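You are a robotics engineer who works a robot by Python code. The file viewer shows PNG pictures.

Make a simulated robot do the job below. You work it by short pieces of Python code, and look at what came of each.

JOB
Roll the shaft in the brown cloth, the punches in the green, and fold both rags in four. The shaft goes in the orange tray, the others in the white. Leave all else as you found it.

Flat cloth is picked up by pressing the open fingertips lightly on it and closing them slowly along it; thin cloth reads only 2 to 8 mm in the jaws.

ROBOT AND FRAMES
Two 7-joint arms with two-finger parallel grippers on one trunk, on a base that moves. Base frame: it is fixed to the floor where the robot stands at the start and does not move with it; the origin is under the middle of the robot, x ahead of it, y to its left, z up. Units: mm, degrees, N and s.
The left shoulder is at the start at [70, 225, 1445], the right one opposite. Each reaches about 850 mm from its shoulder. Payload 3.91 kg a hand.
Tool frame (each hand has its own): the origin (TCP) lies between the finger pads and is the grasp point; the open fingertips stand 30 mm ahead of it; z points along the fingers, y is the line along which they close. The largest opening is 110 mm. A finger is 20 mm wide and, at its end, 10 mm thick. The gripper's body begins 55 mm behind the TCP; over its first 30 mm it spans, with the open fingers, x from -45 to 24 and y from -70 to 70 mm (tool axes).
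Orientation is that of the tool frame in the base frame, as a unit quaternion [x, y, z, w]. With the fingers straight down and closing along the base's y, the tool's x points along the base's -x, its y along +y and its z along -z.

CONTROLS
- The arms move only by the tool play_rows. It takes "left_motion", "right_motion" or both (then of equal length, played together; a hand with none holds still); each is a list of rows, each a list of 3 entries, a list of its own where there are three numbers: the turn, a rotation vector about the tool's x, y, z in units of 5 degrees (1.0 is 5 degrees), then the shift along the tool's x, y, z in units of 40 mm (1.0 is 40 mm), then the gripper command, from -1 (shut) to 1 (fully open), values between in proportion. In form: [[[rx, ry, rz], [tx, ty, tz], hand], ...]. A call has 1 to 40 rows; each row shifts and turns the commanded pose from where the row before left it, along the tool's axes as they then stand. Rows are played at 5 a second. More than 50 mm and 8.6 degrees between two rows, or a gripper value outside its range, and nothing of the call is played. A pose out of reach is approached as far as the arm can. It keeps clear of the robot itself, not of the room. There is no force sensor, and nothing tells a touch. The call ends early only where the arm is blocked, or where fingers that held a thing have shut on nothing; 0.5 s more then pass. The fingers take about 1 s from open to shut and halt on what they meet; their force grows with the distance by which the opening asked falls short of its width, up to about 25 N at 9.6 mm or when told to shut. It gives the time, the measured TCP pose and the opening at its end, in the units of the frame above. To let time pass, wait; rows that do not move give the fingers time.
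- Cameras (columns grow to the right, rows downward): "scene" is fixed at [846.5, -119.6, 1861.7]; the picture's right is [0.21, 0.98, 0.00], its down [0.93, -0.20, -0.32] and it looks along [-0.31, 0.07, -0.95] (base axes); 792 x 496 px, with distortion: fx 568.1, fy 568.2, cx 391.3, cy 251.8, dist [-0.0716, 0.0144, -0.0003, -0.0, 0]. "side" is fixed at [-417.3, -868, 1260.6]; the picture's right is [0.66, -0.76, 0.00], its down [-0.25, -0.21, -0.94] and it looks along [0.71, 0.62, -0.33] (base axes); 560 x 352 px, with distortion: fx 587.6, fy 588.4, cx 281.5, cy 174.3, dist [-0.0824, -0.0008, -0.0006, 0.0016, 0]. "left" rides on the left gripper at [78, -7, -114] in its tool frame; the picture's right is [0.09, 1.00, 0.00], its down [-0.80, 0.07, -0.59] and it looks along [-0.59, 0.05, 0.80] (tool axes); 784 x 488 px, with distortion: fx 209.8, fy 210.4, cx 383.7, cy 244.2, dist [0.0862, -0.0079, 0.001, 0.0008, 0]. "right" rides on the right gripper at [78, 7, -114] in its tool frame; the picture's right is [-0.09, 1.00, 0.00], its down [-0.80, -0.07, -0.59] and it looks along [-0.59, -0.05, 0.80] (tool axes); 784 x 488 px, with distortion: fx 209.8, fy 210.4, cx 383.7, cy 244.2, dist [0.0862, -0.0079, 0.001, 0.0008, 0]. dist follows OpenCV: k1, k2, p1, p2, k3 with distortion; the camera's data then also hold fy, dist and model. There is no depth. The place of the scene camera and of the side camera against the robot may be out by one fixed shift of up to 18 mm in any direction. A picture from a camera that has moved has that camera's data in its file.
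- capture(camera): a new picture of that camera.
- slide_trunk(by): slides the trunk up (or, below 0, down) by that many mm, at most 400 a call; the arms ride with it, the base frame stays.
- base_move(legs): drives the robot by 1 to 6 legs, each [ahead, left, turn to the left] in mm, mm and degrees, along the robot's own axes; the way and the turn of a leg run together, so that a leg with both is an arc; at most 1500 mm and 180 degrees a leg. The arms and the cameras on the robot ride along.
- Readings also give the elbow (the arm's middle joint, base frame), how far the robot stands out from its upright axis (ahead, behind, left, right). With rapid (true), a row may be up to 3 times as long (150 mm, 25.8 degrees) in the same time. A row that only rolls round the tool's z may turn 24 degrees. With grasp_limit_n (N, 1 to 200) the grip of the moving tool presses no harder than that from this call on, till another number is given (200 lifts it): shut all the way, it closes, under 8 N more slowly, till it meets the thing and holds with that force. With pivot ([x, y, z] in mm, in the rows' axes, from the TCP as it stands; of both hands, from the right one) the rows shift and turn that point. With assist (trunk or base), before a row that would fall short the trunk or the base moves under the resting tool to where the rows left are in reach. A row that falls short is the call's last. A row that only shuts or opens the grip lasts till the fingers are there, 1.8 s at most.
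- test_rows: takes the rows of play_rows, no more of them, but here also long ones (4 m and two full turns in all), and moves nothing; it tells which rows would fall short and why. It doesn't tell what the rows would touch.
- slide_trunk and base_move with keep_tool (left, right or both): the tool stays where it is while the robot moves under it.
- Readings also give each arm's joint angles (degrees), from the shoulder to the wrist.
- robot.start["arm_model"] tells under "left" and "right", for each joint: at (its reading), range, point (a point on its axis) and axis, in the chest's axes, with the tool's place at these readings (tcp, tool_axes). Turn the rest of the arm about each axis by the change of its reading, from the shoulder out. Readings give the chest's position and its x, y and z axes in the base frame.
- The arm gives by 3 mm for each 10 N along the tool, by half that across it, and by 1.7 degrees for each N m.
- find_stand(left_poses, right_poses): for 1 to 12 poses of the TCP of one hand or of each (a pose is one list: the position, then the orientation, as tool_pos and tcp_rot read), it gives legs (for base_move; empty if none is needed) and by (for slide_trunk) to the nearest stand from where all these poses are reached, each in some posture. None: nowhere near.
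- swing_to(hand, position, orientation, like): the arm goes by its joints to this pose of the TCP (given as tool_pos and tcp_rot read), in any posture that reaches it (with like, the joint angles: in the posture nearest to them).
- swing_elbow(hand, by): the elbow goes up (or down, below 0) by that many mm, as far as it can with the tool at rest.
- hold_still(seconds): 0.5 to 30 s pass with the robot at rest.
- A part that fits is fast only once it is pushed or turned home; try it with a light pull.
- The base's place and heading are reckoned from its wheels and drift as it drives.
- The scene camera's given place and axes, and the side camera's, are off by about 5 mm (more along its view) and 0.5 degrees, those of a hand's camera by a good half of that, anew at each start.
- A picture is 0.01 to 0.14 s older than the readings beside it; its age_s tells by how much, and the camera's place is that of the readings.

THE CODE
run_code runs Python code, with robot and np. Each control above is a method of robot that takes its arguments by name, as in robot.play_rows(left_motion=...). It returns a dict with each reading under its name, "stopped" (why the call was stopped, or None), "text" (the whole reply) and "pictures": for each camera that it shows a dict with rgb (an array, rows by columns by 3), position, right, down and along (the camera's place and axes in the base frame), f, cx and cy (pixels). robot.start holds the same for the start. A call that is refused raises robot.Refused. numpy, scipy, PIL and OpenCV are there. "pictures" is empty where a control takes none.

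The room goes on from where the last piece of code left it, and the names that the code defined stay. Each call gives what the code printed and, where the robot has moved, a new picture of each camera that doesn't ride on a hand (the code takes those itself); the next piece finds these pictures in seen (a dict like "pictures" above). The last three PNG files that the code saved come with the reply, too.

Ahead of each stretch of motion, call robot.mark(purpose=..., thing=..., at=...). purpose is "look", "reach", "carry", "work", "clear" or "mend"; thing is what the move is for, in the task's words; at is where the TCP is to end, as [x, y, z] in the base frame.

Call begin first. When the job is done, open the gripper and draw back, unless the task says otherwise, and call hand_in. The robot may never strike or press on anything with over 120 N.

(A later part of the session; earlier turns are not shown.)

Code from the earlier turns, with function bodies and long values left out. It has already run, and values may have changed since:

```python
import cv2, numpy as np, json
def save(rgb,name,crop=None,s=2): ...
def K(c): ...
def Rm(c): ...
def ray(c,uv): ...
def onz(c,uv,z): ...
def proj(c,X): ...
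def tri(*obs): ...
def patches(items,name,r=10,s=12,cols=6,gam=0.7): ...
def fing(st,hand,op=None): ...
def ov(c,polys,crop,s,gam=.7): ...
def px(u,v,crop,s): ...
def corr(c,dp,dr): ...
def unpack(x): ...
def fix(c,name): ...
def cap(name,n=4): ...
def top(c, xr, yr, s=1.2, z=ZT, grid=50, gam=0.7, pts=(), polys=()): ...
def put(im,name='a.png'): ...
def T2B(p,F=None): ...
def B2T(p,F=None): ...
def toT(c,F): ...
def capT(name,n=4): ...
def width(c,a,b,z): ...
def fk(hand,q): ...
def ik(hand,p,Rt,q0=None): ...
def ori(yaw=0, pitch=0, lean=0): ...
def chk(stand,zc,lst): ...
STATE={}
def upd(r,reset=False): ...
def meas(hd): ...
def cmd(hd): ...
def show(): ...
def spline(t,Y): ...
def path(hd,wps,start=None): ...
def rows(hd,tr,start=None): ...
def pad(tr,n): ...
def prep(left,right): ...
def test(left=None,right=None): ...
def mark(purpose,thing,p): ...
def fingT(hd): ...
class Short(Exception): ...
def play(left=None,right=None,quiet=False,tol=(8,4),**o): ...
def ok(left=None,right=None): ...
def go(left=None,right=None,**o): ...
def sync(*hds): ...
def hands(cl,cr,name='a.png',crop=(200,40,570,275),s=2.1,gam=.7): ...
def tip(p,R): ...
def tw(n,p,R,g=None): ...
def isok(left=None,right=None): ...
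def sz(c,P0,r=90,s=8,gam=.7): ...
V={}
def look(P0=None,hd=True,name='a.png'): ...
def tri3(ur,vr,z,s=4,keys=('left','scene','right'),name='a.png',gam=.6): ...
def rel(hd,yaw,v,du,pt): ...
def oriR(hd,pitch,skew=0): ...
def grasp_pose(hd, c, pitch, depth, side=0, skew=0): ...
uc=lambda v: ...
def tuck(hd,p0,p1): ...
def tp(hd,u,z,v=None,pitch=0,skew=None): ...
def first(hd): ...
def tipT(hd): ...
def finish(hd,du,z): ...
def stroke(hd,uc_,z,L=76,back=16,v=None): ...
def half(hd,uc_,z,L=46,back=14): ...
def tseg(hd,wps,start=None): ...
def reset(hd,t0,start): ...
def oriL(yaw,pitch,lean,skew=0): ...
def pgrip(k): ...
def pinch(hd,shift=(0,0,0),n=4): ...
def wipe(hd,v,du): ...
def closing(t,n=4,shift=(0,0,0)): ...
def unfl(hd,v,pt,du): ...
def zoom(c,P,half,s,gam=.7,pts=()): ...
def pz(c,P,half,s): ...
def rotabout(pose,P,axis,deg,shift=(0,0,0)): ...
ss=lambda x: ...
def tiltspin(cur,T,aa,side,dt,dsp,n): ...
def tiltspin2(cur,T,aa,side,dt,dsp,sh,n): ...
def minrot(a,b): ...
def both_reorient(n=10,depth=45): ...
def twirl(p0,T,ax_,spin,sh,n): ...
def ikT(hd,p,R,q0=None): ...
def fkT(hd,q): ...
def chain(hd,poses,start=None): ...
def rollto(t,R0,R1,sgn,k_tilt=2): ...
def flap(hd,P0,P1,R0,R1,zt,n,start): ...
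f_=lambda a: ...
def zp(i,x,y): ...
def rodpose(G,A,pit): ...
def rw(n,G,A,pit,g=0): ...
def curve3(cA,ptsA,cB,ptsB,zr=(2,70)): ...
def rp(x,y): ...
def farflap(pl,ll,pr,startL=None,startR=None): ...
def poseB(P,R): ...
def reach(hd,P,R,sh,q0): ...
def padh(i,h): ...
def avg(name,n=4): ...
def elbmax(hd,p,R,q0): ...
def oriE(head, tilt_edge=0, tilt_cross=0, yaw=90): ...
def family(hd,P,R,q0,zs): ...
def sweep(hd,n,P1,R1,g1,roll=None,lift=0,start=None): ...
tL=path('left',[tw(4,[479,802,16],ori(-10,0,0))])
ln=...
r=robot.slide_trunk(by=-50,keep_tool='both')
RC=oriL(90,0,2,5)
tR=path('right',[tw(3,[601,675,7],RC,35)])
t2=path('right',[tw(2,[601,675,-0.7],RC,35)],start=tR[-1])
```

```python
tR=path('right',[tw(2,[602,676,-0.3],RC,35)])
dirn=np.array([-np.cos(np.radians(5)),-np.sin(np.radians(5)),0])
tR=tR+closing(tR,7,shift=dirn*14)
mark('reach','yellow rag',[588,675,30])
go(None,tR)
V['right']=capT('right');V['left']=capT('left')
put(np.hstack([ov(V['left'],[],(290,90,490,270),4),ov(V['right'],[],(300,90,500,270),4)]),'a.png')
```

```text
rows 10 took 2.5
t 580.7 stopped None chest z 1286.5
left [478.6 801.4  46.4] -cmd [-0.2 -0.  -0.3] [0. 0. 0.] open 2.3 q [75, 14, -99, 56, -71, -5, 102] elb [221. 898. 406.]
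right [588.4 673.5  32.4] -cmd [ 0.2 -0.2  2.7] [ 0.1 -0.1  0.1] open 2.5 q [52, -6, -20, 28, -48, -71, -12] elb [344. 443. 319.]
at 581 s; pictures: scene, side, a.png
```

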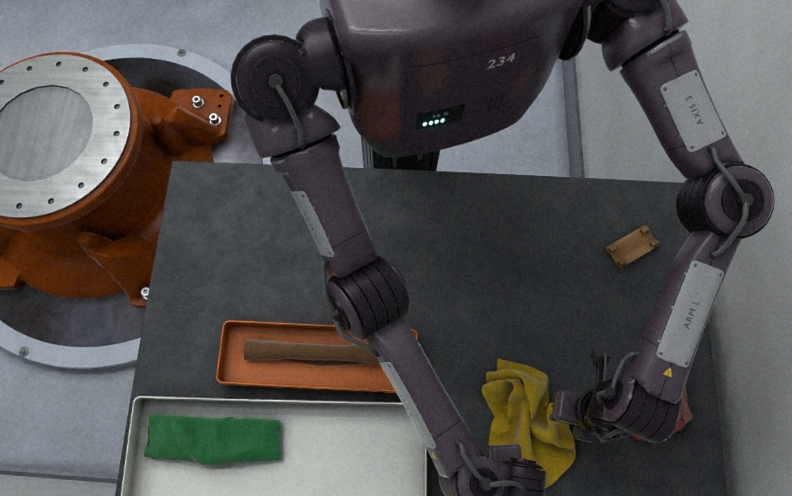

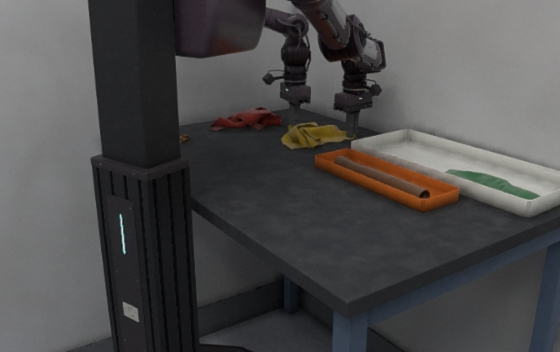

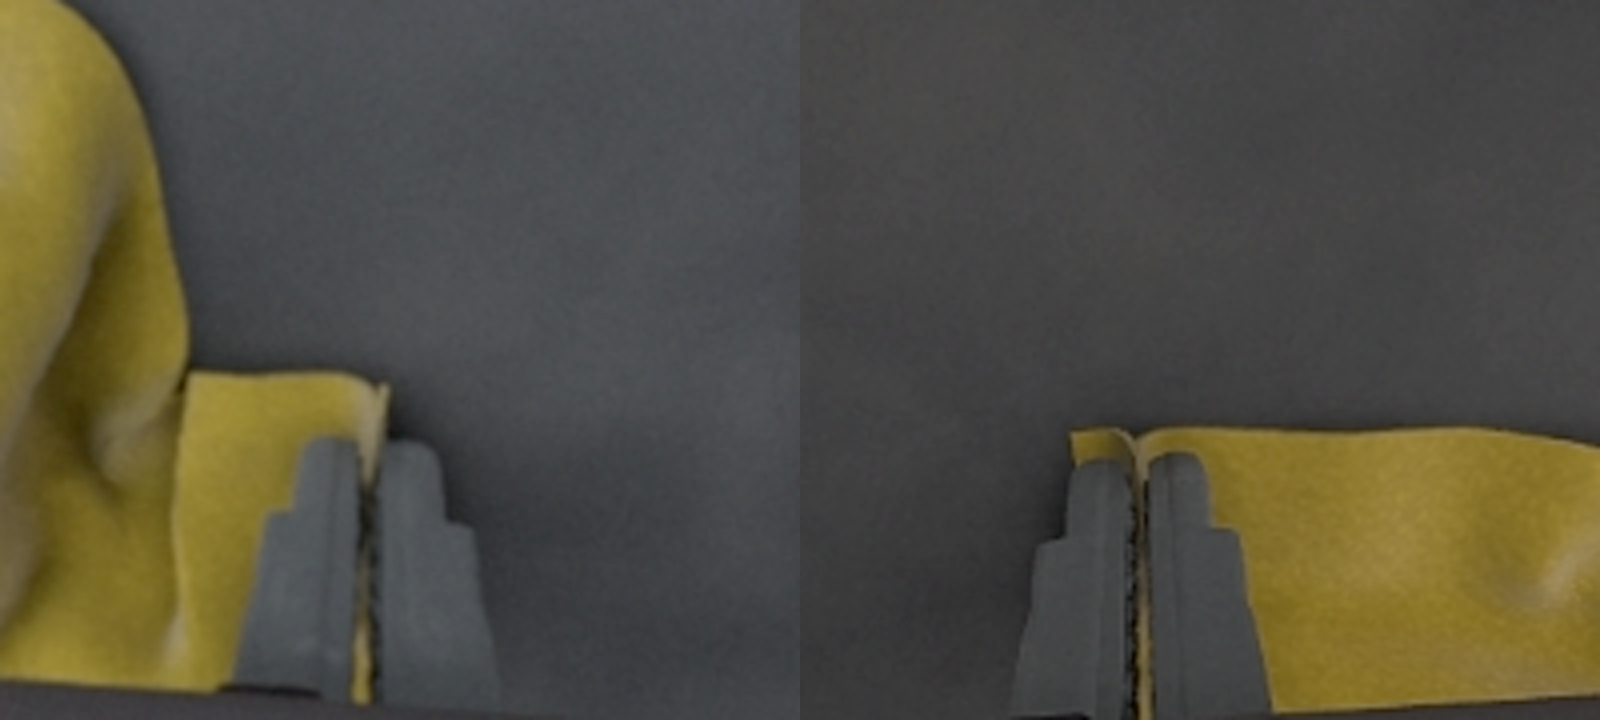

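```python
RLh=ori(-90,30,8);RRh=ori(90,30,-4)
tL=path('left',[tw(6,[490,810,90],oriL(-90,8,2,42)),tw(12,[490,815,335],RLh)])
tR=path('right',[tw(6,[560,640,90],oriL(90,8,0,8)),tw(12,[490,595,335],RRh)])
test(tL,tR)
q=np.array(STATE['left_joint angles'])
for x in tL[::3]+tL[-1:]:
    o=elbmax('left',x[0],x[1],q);q=o[0];print(o[2],o[3])
```

```text
left_motion 18 max step 27.1 mm 8.0 deg
right_motion 18 max step 28.7 mm 2.7 deg
every row is in reach
[225. 895. 407.] 901
[227. 903. 432.] 911
[225. 915. 470.] 928
[208. 932. 540.] 959
[171. 937. 616.] 987
[132. 933. 666.] 1003
[122. 932. 676.] 1007
at 581 s; pictures: scene, side
```

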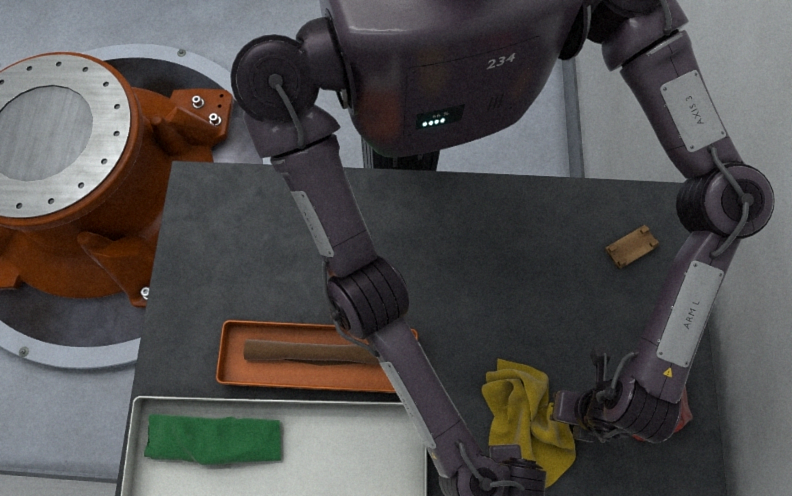

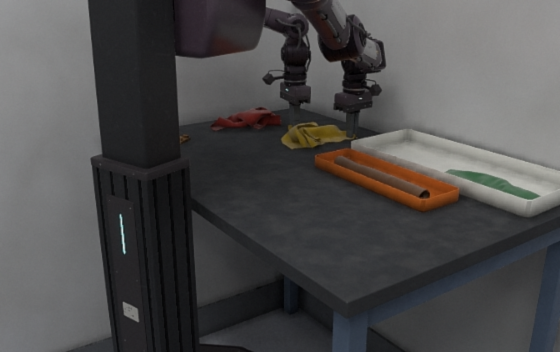

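```python
mark('work','yellow rag',[475,705,361])
go(tL,tR)
def look2(name='a.png',P=(490,705,190)):
    for k in('scene','side','left','right'): V[k]=capT(k)
    a=zoom(V['side'],P,(87,87),4.45)[:770,:774]
    b=np.vstack([cv2.resize(ov(V[k],[],(80,0,704,310),1.25),(780,385)) for k in('left','right')])
    put(np.hstack([a,b]),name)
look2()
```

```text
rows 18 took 5.6
t 586.3 stopped None chest z 1286.8
left [475.3 811.  360.4] -cmd [ 0.2  0.1 -0.3] [0.1 0.4 0. ] open 2.5 q [118, 34, -105, 105, -73, -6, 53] elb [137. 972. 605.]
right [473.9 594.6 360.3] -cmd [-1.1 -2.5 -0.6] [ 0.3  0.3 -0.3] open 2.5 q [131, 17, -113, 111, -81, 6, 109] elb [360. 337. 672.]
at 589 s; pictures: scene, side, a.png
```

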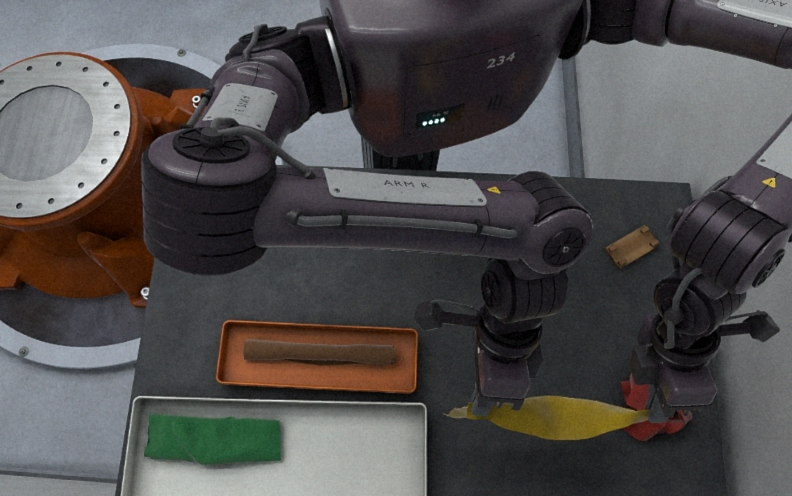

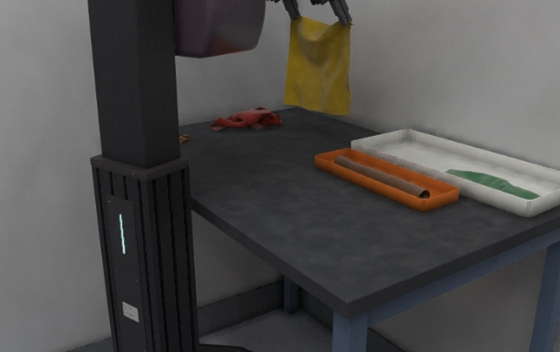

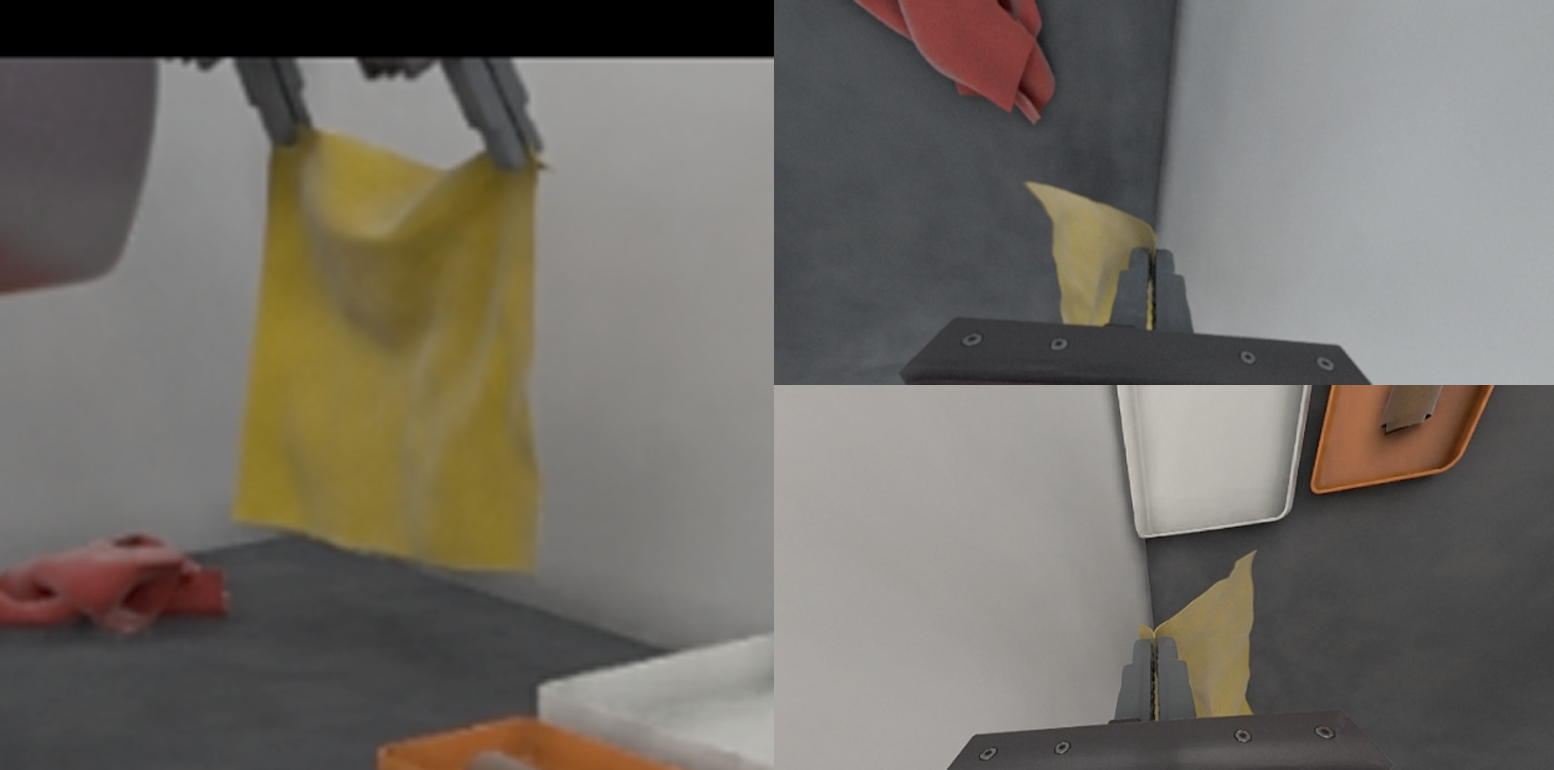

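```python
def zuv(c,P,half,s,xy):
    q=np.array(proj(c,np.array(P,float))).ravel()[:2];x0,y0=int(q[0]-half[0]),int(q[1]-half[1])
    return (x0+(xy[0]-(s-1)/2)/s,y0+(xy[1]-(s-1)/2)/s)
P0=(490,705,190)
a=tri((V['side'],zuv(V['side'],P0,(87,87),4.45,(233,520))),(V['left'],(280.6,146.2)))
b=tri((V['side'],zuv(V['side'],P0,(87,87),4.45,(535,572))),(V['right'],(465.4,133.5)))
print(a,b,np.linalg.norm(a[0]-b[0]))
for hd in('left','right'):
    p,R=meas(hd);print(hd,p+30*R[:,2])
put(ov(V['scene'],[],(430,360,720,470),5),'a.png')
```

```text
(array([457.7, 829.8,  87.9]), [1.4, 1.4]) (array([486.2, 567. , 100. ]), [2.9, 2.9]) 264.61764869335525
left [490.00495761 815.16337127 334.58314618]
right [488.7442271  592.54698211 334.30298838]
at 589 s; pictures: a.png
```

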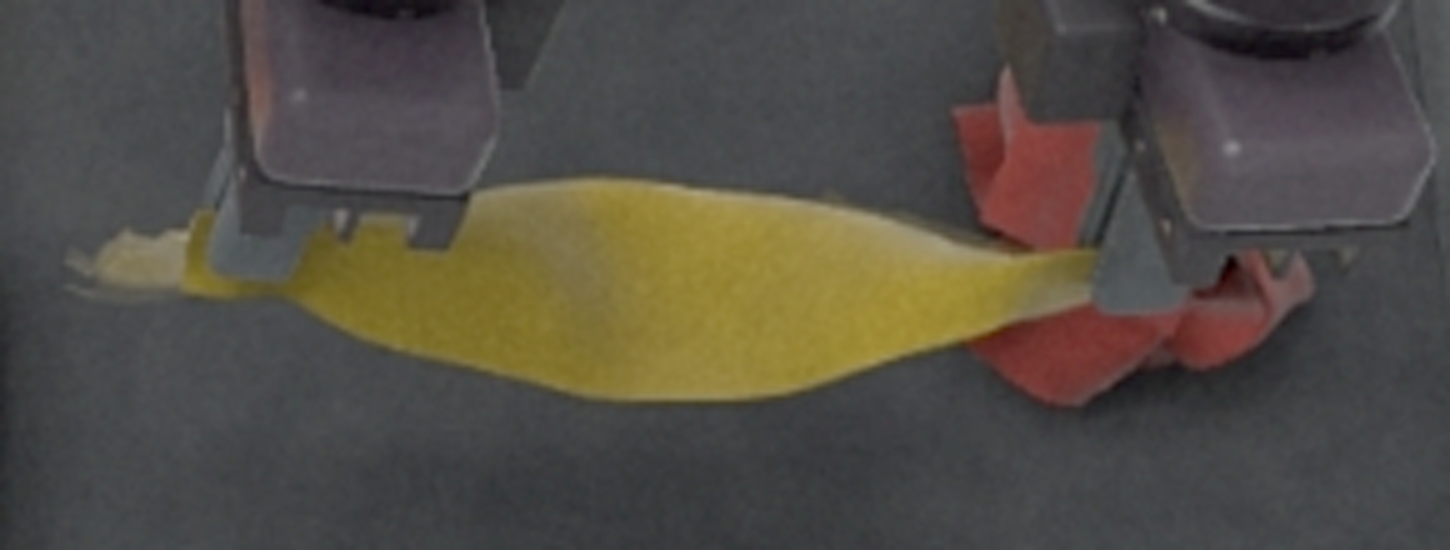

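```python
def two(wps,vL,vR,dz=0,du=0,lnL=0,lnR=0):
    L=[];Rr=[]
    for w in wps:
        n,u,z,pit=w[:4];k=w[4] if len(w)>4 else 1
        L.append(tw(n,[u,vL,z],ori(-90,pit,lnL*k)));Rr.append(tw(n,[u+du,vR,z+dz],ori(90,pit,lnR*k)))
    return path('left',L),path('right',Rr)
tL,tR=two([(7,388,285,18),(3,402,240,18),(4,480,168,24),(5,575,117,30),(3,545,113,30)],818,589.5,dz=-12,du=-1,lnL=3,lnR=0)
test(tL,tR)
q=np.array(STATE['left_joint angles'])
for x in tL[::3]+tL[-1:]:
    o=elbmax('left',x[0],x[1],q);q=o[0];print(o[0],o[2],o[3])
```

```text
left_motion 22 max step 29.5 mm 2.5 deg
right_motion 22 max step 29.5 mm 2.5 deg
every row is in reach
[ 119.   35. -106.  106.  -73.   -4.   53.] [133. 975. 607.] 1000
[ 128.   39. -116.  115.  -68.    5.   56.] [101. 982. 630.] 1020
[ 130.   41. -122.  120.  -64.    7.   57.] [ 88. 987. 633.] 1031
[ 120.   40. -120.  116.  -64.    0.   55.] [113. 992. 600.] 1026
[ 103.   37. -113.  104.  -60.  -12.   46.] [147. 991. 537.] 1009
[  89.   32. -103.   88.  -56.  -19.   34.] [174. 974. 476.] 981
[ 80.  27. -96.  76. -51. -22.  23.] [190. 953. 437.] 955
[  84.   30. -103.   84.  -49.  -22.   29.] [178. 969. 455.] 974
[  84.   30. -104.   84.  -49.  -22.   30.] [178. 968. 456.] 974
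at 589 s; pictures: scene, side
```

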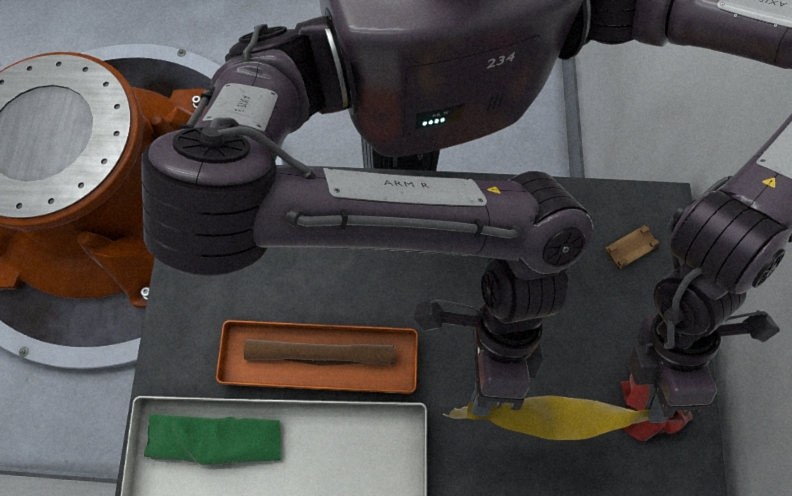

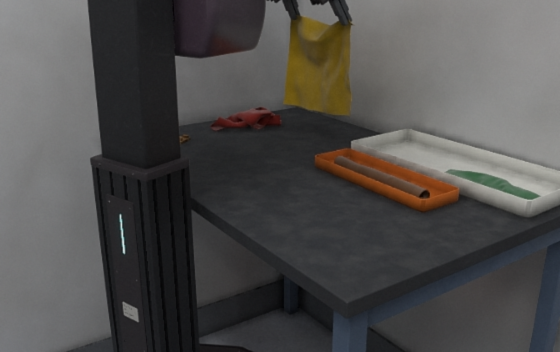

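```python
mark('work','yellow rag',[530,703,135])
go(tL,tR)
look2(P=(470,705,60))
put(np.hstack([top(V[k],(340,600),(530,880),s=1.5,z=2,grid=20,gam=.6) for k in('scene','left','right')]),'b.png')
```

```text
rows 22 took 7.3
t 593.6 stopped None chest z 1286.2
left [529.8 816.8 138.5] -cmd [-0.2  0.4 -0.4] [-0.   0.3  0.1] open 2.5 q [96, 27, -120, 87, -42, -16, 40] elb [190. 955. 504.]
right [527.5 587.7 126.8] -cmd [-1.5 -1.8 -0.2] [ 0.4 -0.  -0.2] open 2.5 q [99, 19, -124, 98, -61, -26, 98] elb [421. 346. 519.]
at 594 s; pictures: scene, side, a.png, b.png
```

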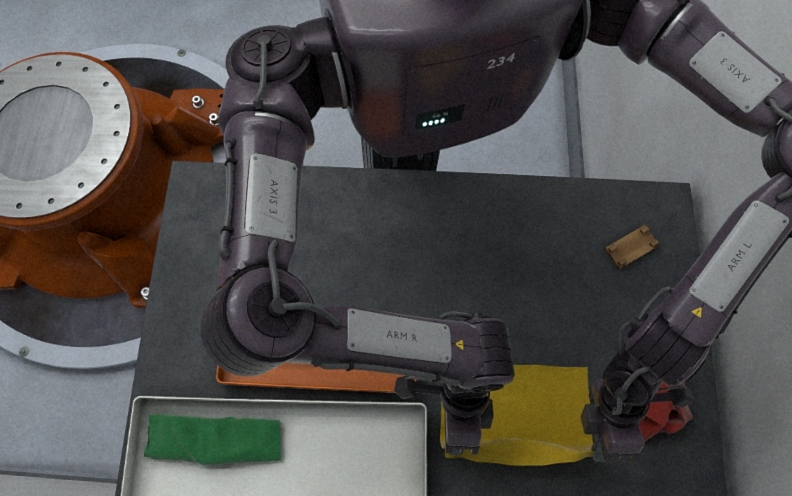

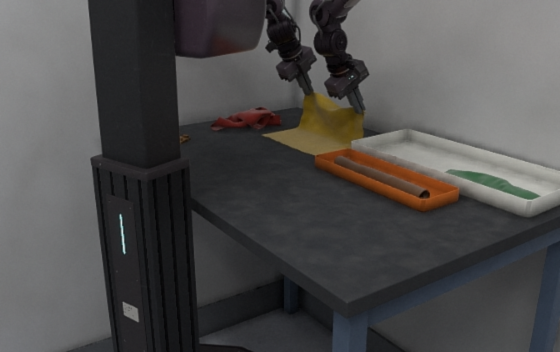

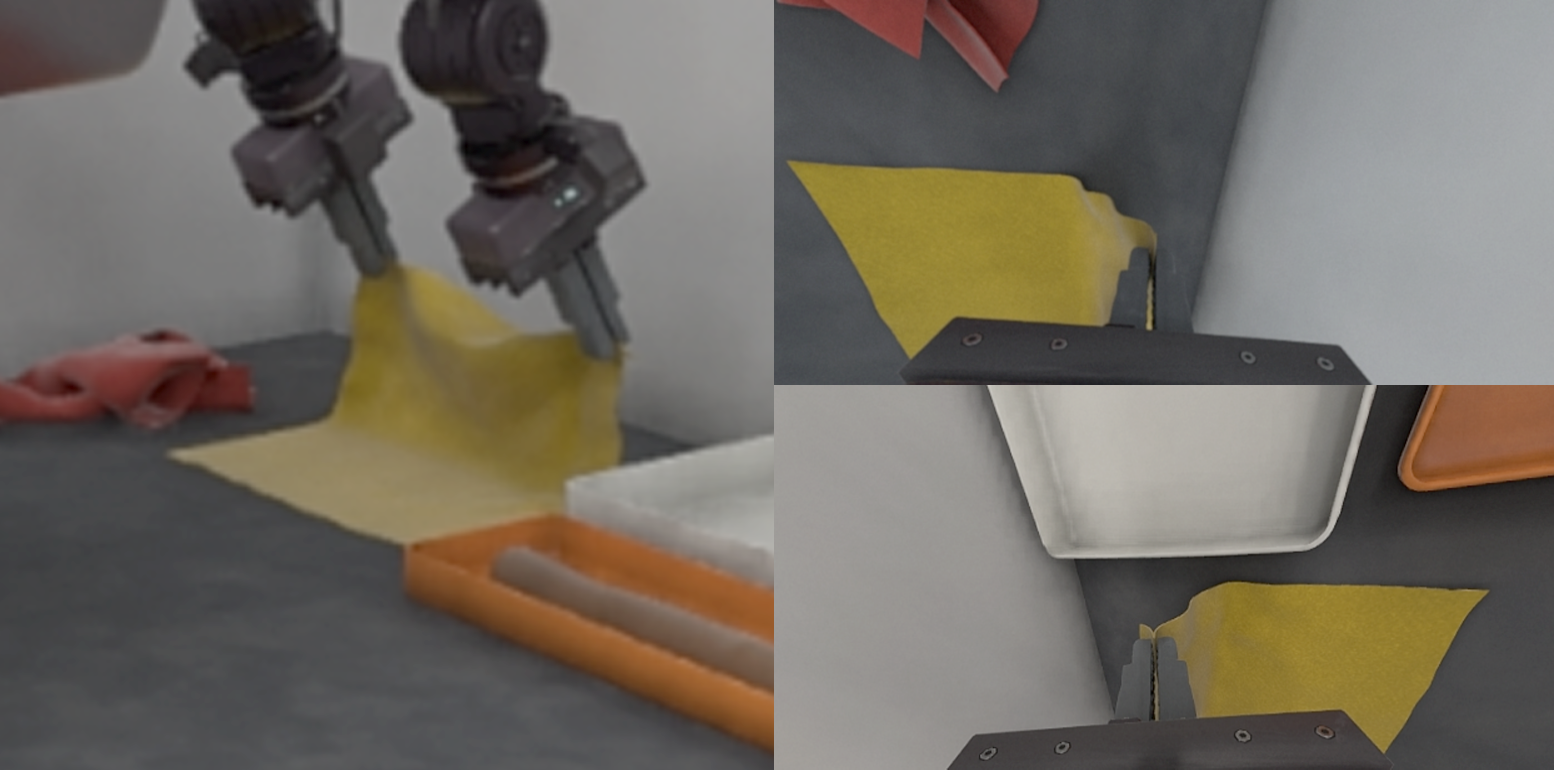

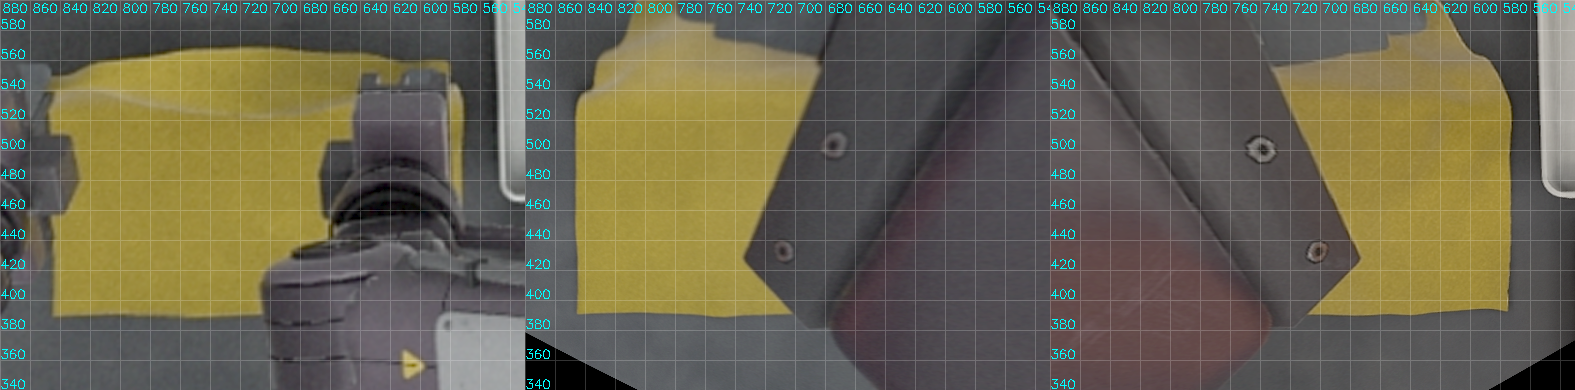

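```python
RLf=ori(-90,40,0);RRf=ori(90,40,0)
tL=path('left',[tw(3,[500,819,102],ori(-90,33,2)),tw(3,[450,820,70],ori(-90,37,0)),tw(3,[420,821,32],RLf),tw(3,[411,821,12.5],RLf)])
tR=path('right',[tw(3,[504,590,90],ori(90,33,0)),tw(3,[461,590.5,61],ori(90,37,0)),tw(3,[436,591,29],RRf),tw(3,[429,591,12.5],RRf)])
mark('work','yellow rag',[400,706,35])
go(tL,tR)
look2(P=(450,705,30))
put(np.hstack([top(V[k],(340,600),(530,880),s=1.5,z=4,grid=20,gam=.6) for k in('scene','left','right')]),'b.png')
```

```text
rows 12 took 3.6
t 597.2 stopped None chest z 1286.9
left [391.5 821.7  35.2] -cmd [-0.2  0.7 -0.3] [0.1 0.1 0.2] open 2.5 q [74, 50, -123, 106, -5, -37, 10] elb [  83. 1020.  418.]
right [408.1 591.   35.3] -cmd [-1.6 -0.  -0.2] [0.1 0.1 0. ] open 2.5 q [82, 1, -131, 98, -74, -48, 128] elb [398. 435. 432.]
at 597 s; pictures: scene, side, a.png, b.png
```

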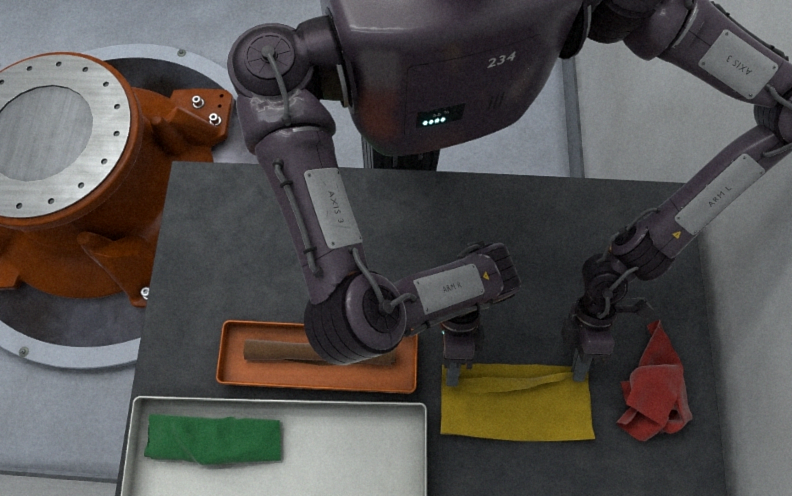

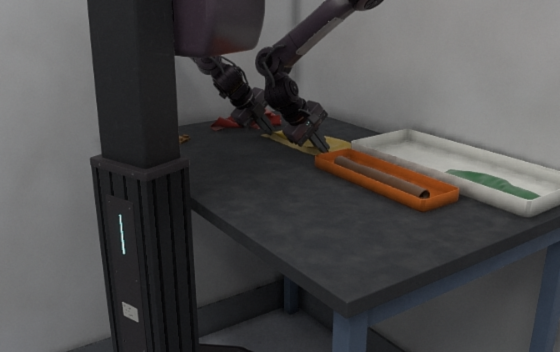

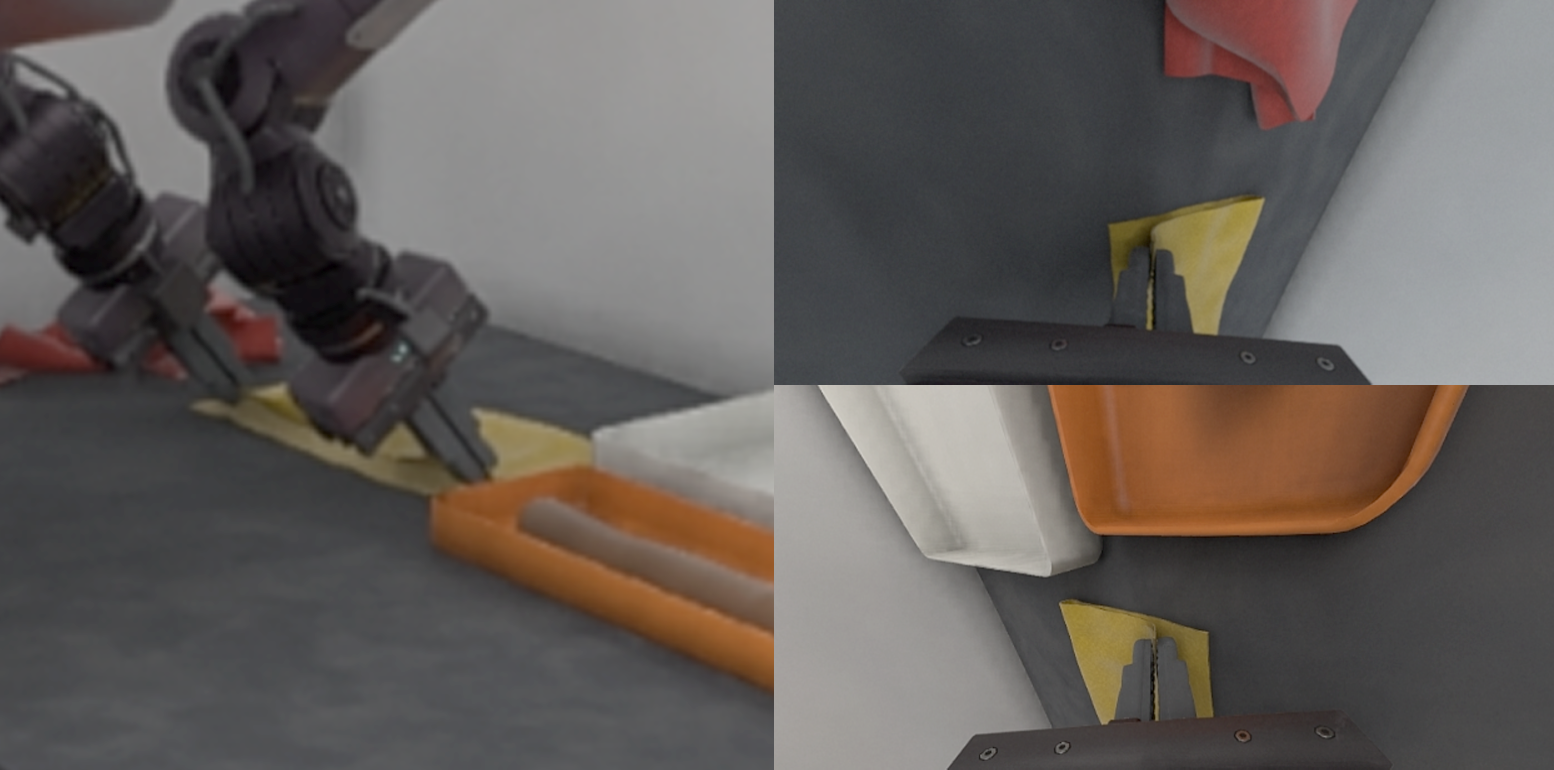

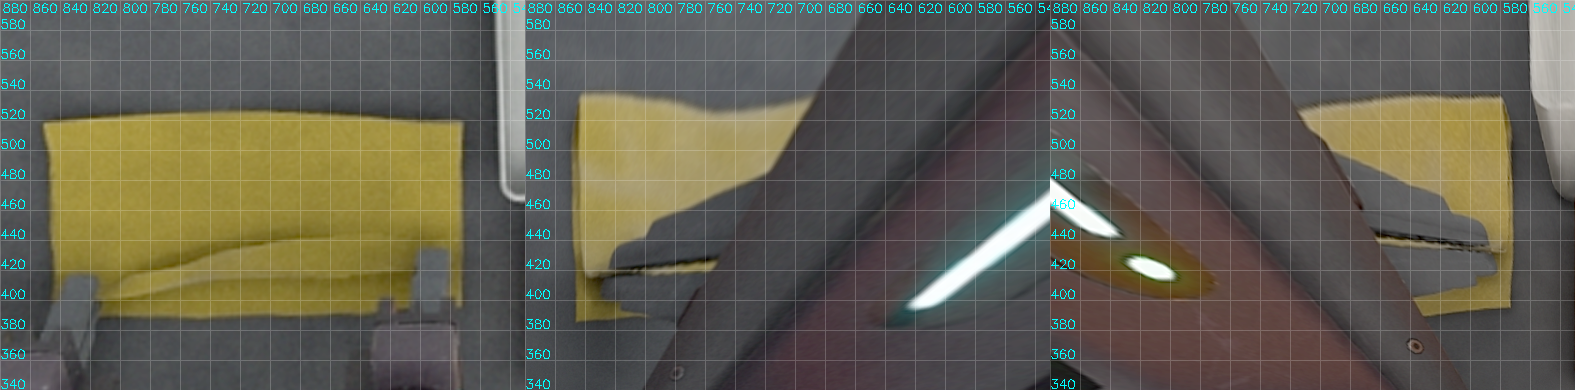

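```python
cs=np.array([np.cos(np.radians(40)),0,np.sin(np.radians(40))])
tL=path('left',[tw(3,np.array([411,821,12.5])+cs*11,RLf,26),tw(1,np.array([411,821,12.5])+cs*11,RLf,26)])
tR=path('right',[tw(3,np.array([429,591,12.5])+cs*11,RRf,26),tw(1,np.array([429,591,12.5])+cs*11,RRf,26)])
mark('clear','yellow rag',[408,706,42])
go(tL,tR)
def look3(name='a.png',ur=(340,580),vr=(540,880),P=(450,705,15)):
    for k in('scene','side','left','right'): V[k]=capT(k)
    a=top(V['scene'],ur,vr,s=2.2,z=4,grid=20,gam=.6);b=zoom(V['side'],P,(62,35),6.5)
    a=cv2.resize(a,(760,int(760*a.shape[0]/a.shape[1])));h=max(a.shape[0],b.shape[0])
    t=np.hstack([padh(a,h),padh(b,h)[:,:800]])
    u=np.hstack([ov(V[k],[],(264,100,524,270),3) for k in('left','right')])
    put(np.vstack([t,u]),name)
look3()
```

```text
rows 4 took 1.1
t 598.3 stopped None chest z 1286.9
left [400.6 821.5  42.5] -cmd [ 0.5  0.5 -0.1] [-0.1  0.2  0.1] open 25.5 q [74, 49, -122, 106, -7, -37, 11] elb [  86. 1020.  420.]
right [416.3 591.   42.2] -cmd [-1.9 -0.  -0.4] [-0.   0.2 -0.3] open 26.5 q [83, 2, -131, 98, -74, -47, 127] elb [401. 431. 439.]
at 598 s; pictures: scene, side, a.png
```

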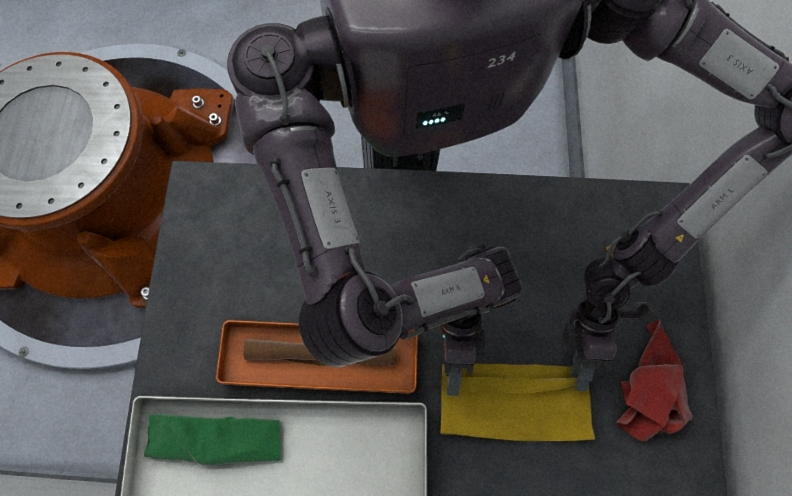

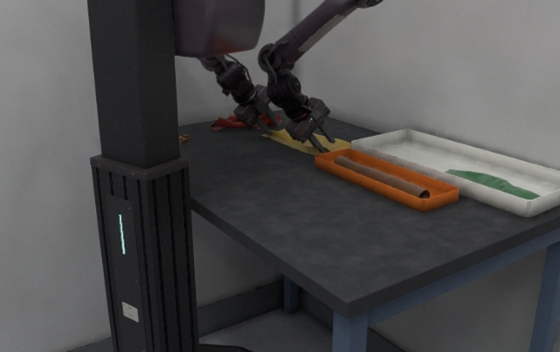

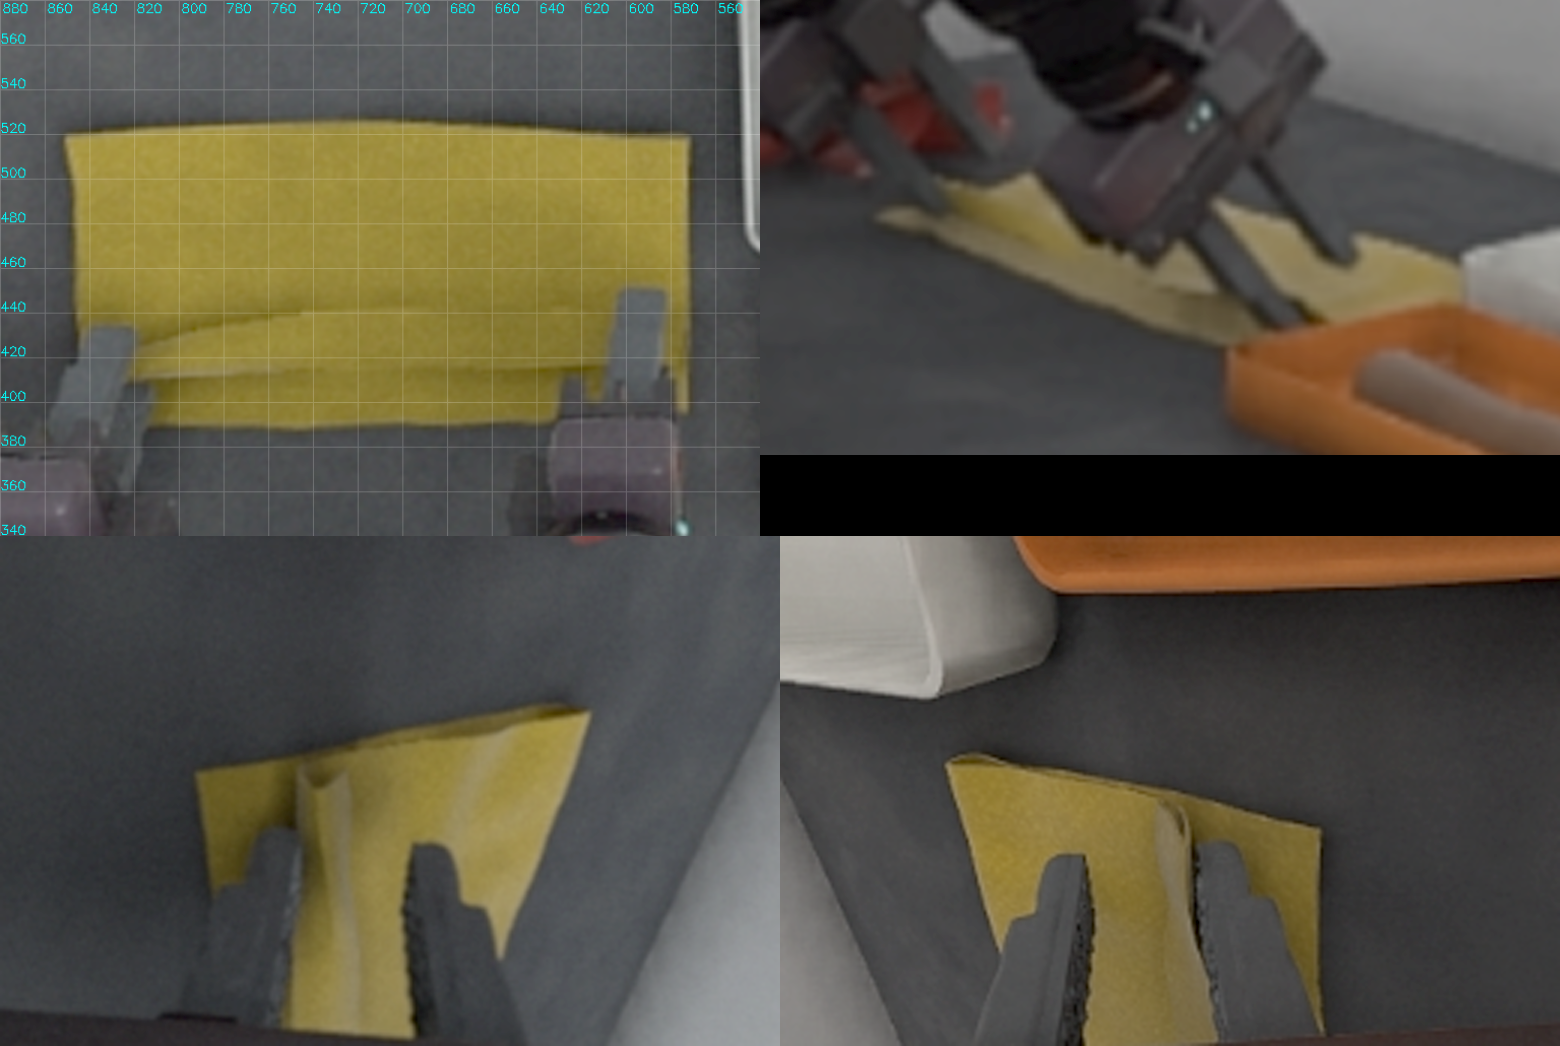

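```python
a=ov(V['left'],[],(320,150,430,250),7,gam=.6);b=ov(V['right'],[],(345,160,455,260),7,gam=.6)
put(np.hstack([a,b]),'a.png')
c=ov(V['scene'],[],(432,350,604,412),9,gam=.8)
g=c.astype(float);g=np.clip((g-np.array([100,85,0]))*2.6,0,255).astype(np.uint8)
put(np.vstack([c,g]),'b.png')
```

```text
at 598 s; pictures: a.png, b.png
```

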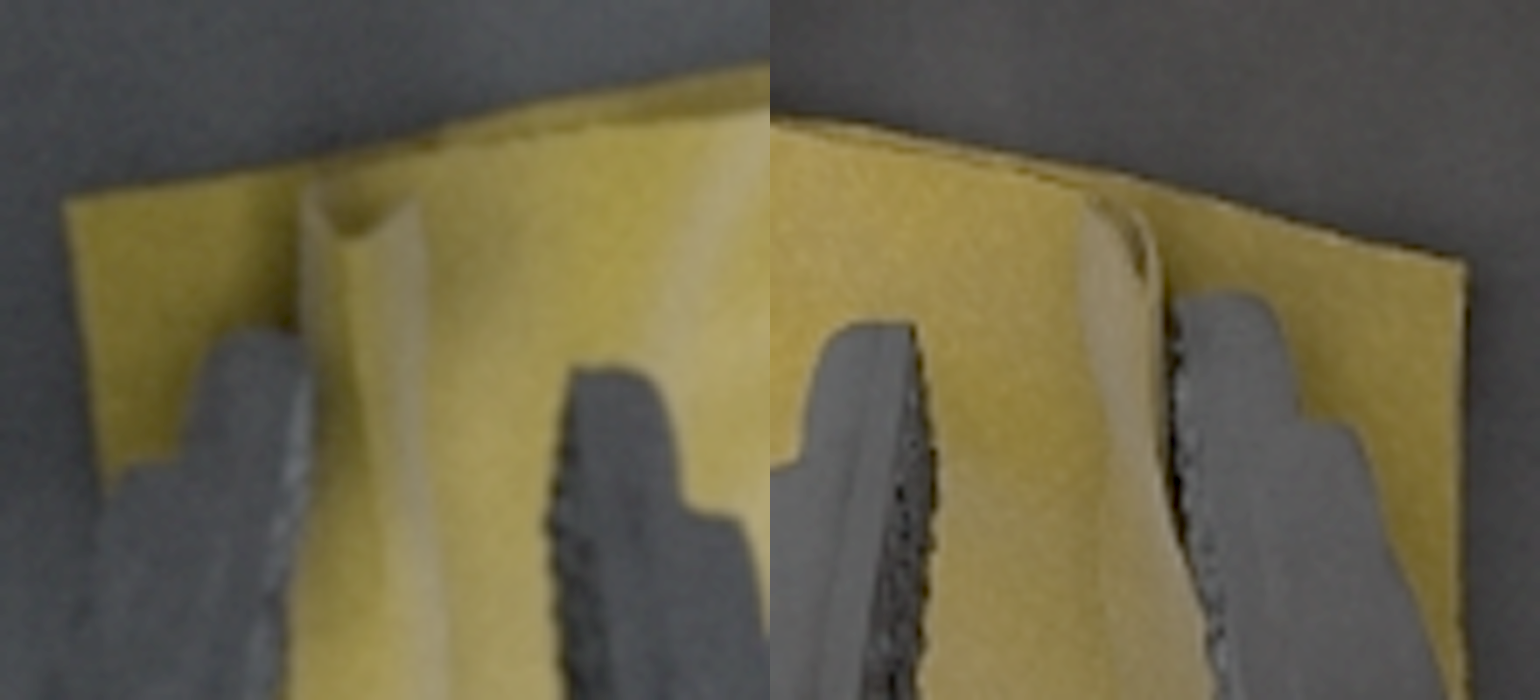

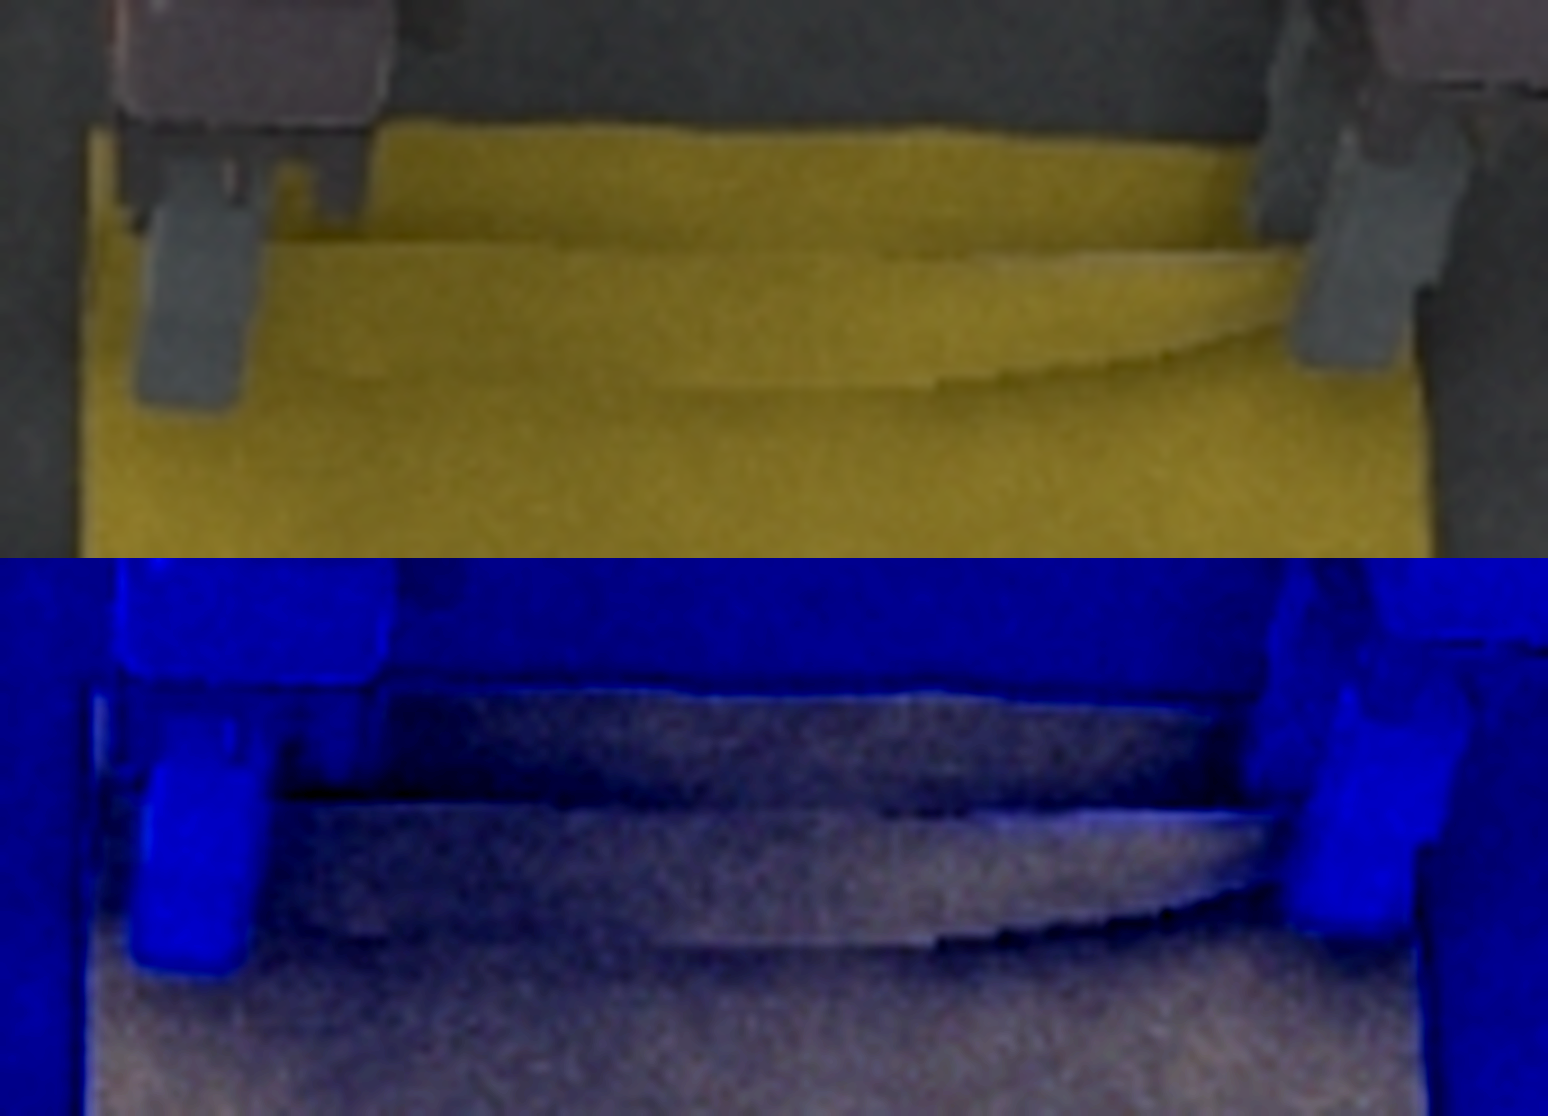

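```python
RL0=ori(-90,0,0);RR0=ori(90,0,0)
tL=path('left',[tw(3,[412,821,22],ori(-90,28,0),36),tw(5,[414,821,8],RL0,48)])
tR=path('right',[tw(3,[430,591,23],ori(90,28,0),40),tw(5,[434,591,8],RR0,56)])
for t in (tL,tR): print([round(float(min((p+30*R[:,2]+s*(g/2+k)*R[:,1])[2] for s in(1,-1) for k in(0,10))),1) for p,R,g in t])
mark('work','yellow rag',[424,706,38])
go(tL,tR)
look3()
a=ov(V['left'],[],(310,130,450,250),5.5,gam=.6);b=ov(V['right'],[],(325,130,465,250),5.5,gam=.6)
put(np.hstack([a,b]),'b.png')
```

```text
[5.7, 7.7, 8.9, 8.6, 8.0, 7.8, 7.9, 8.0]
[5.7, 7.7, 8.9, 8.6, 7.9, 7.7, 7.8, 8.0]
rows 8 took 2.7
t 601.0 stopped None chest z 1287.5
left [414.5 821.2  37.4] -cmd [ 0.5  0.2 -0.6] [-0.1  0.4  0.1] open 48.5 q [80, 26, -111, 77, -64, -3, 32] elb [191. 948. 433.]
right [431.5 590.4  38. ] -cmd [-2.5 -0.6  0. ] [ 0.2 -0.1 -0.1] open 56.4 q [87, 18, -122, 90, -56, -3, 91] elb [422. 348. 462.]
at 601 s; pictures: scene, side, a.png, b.png
```

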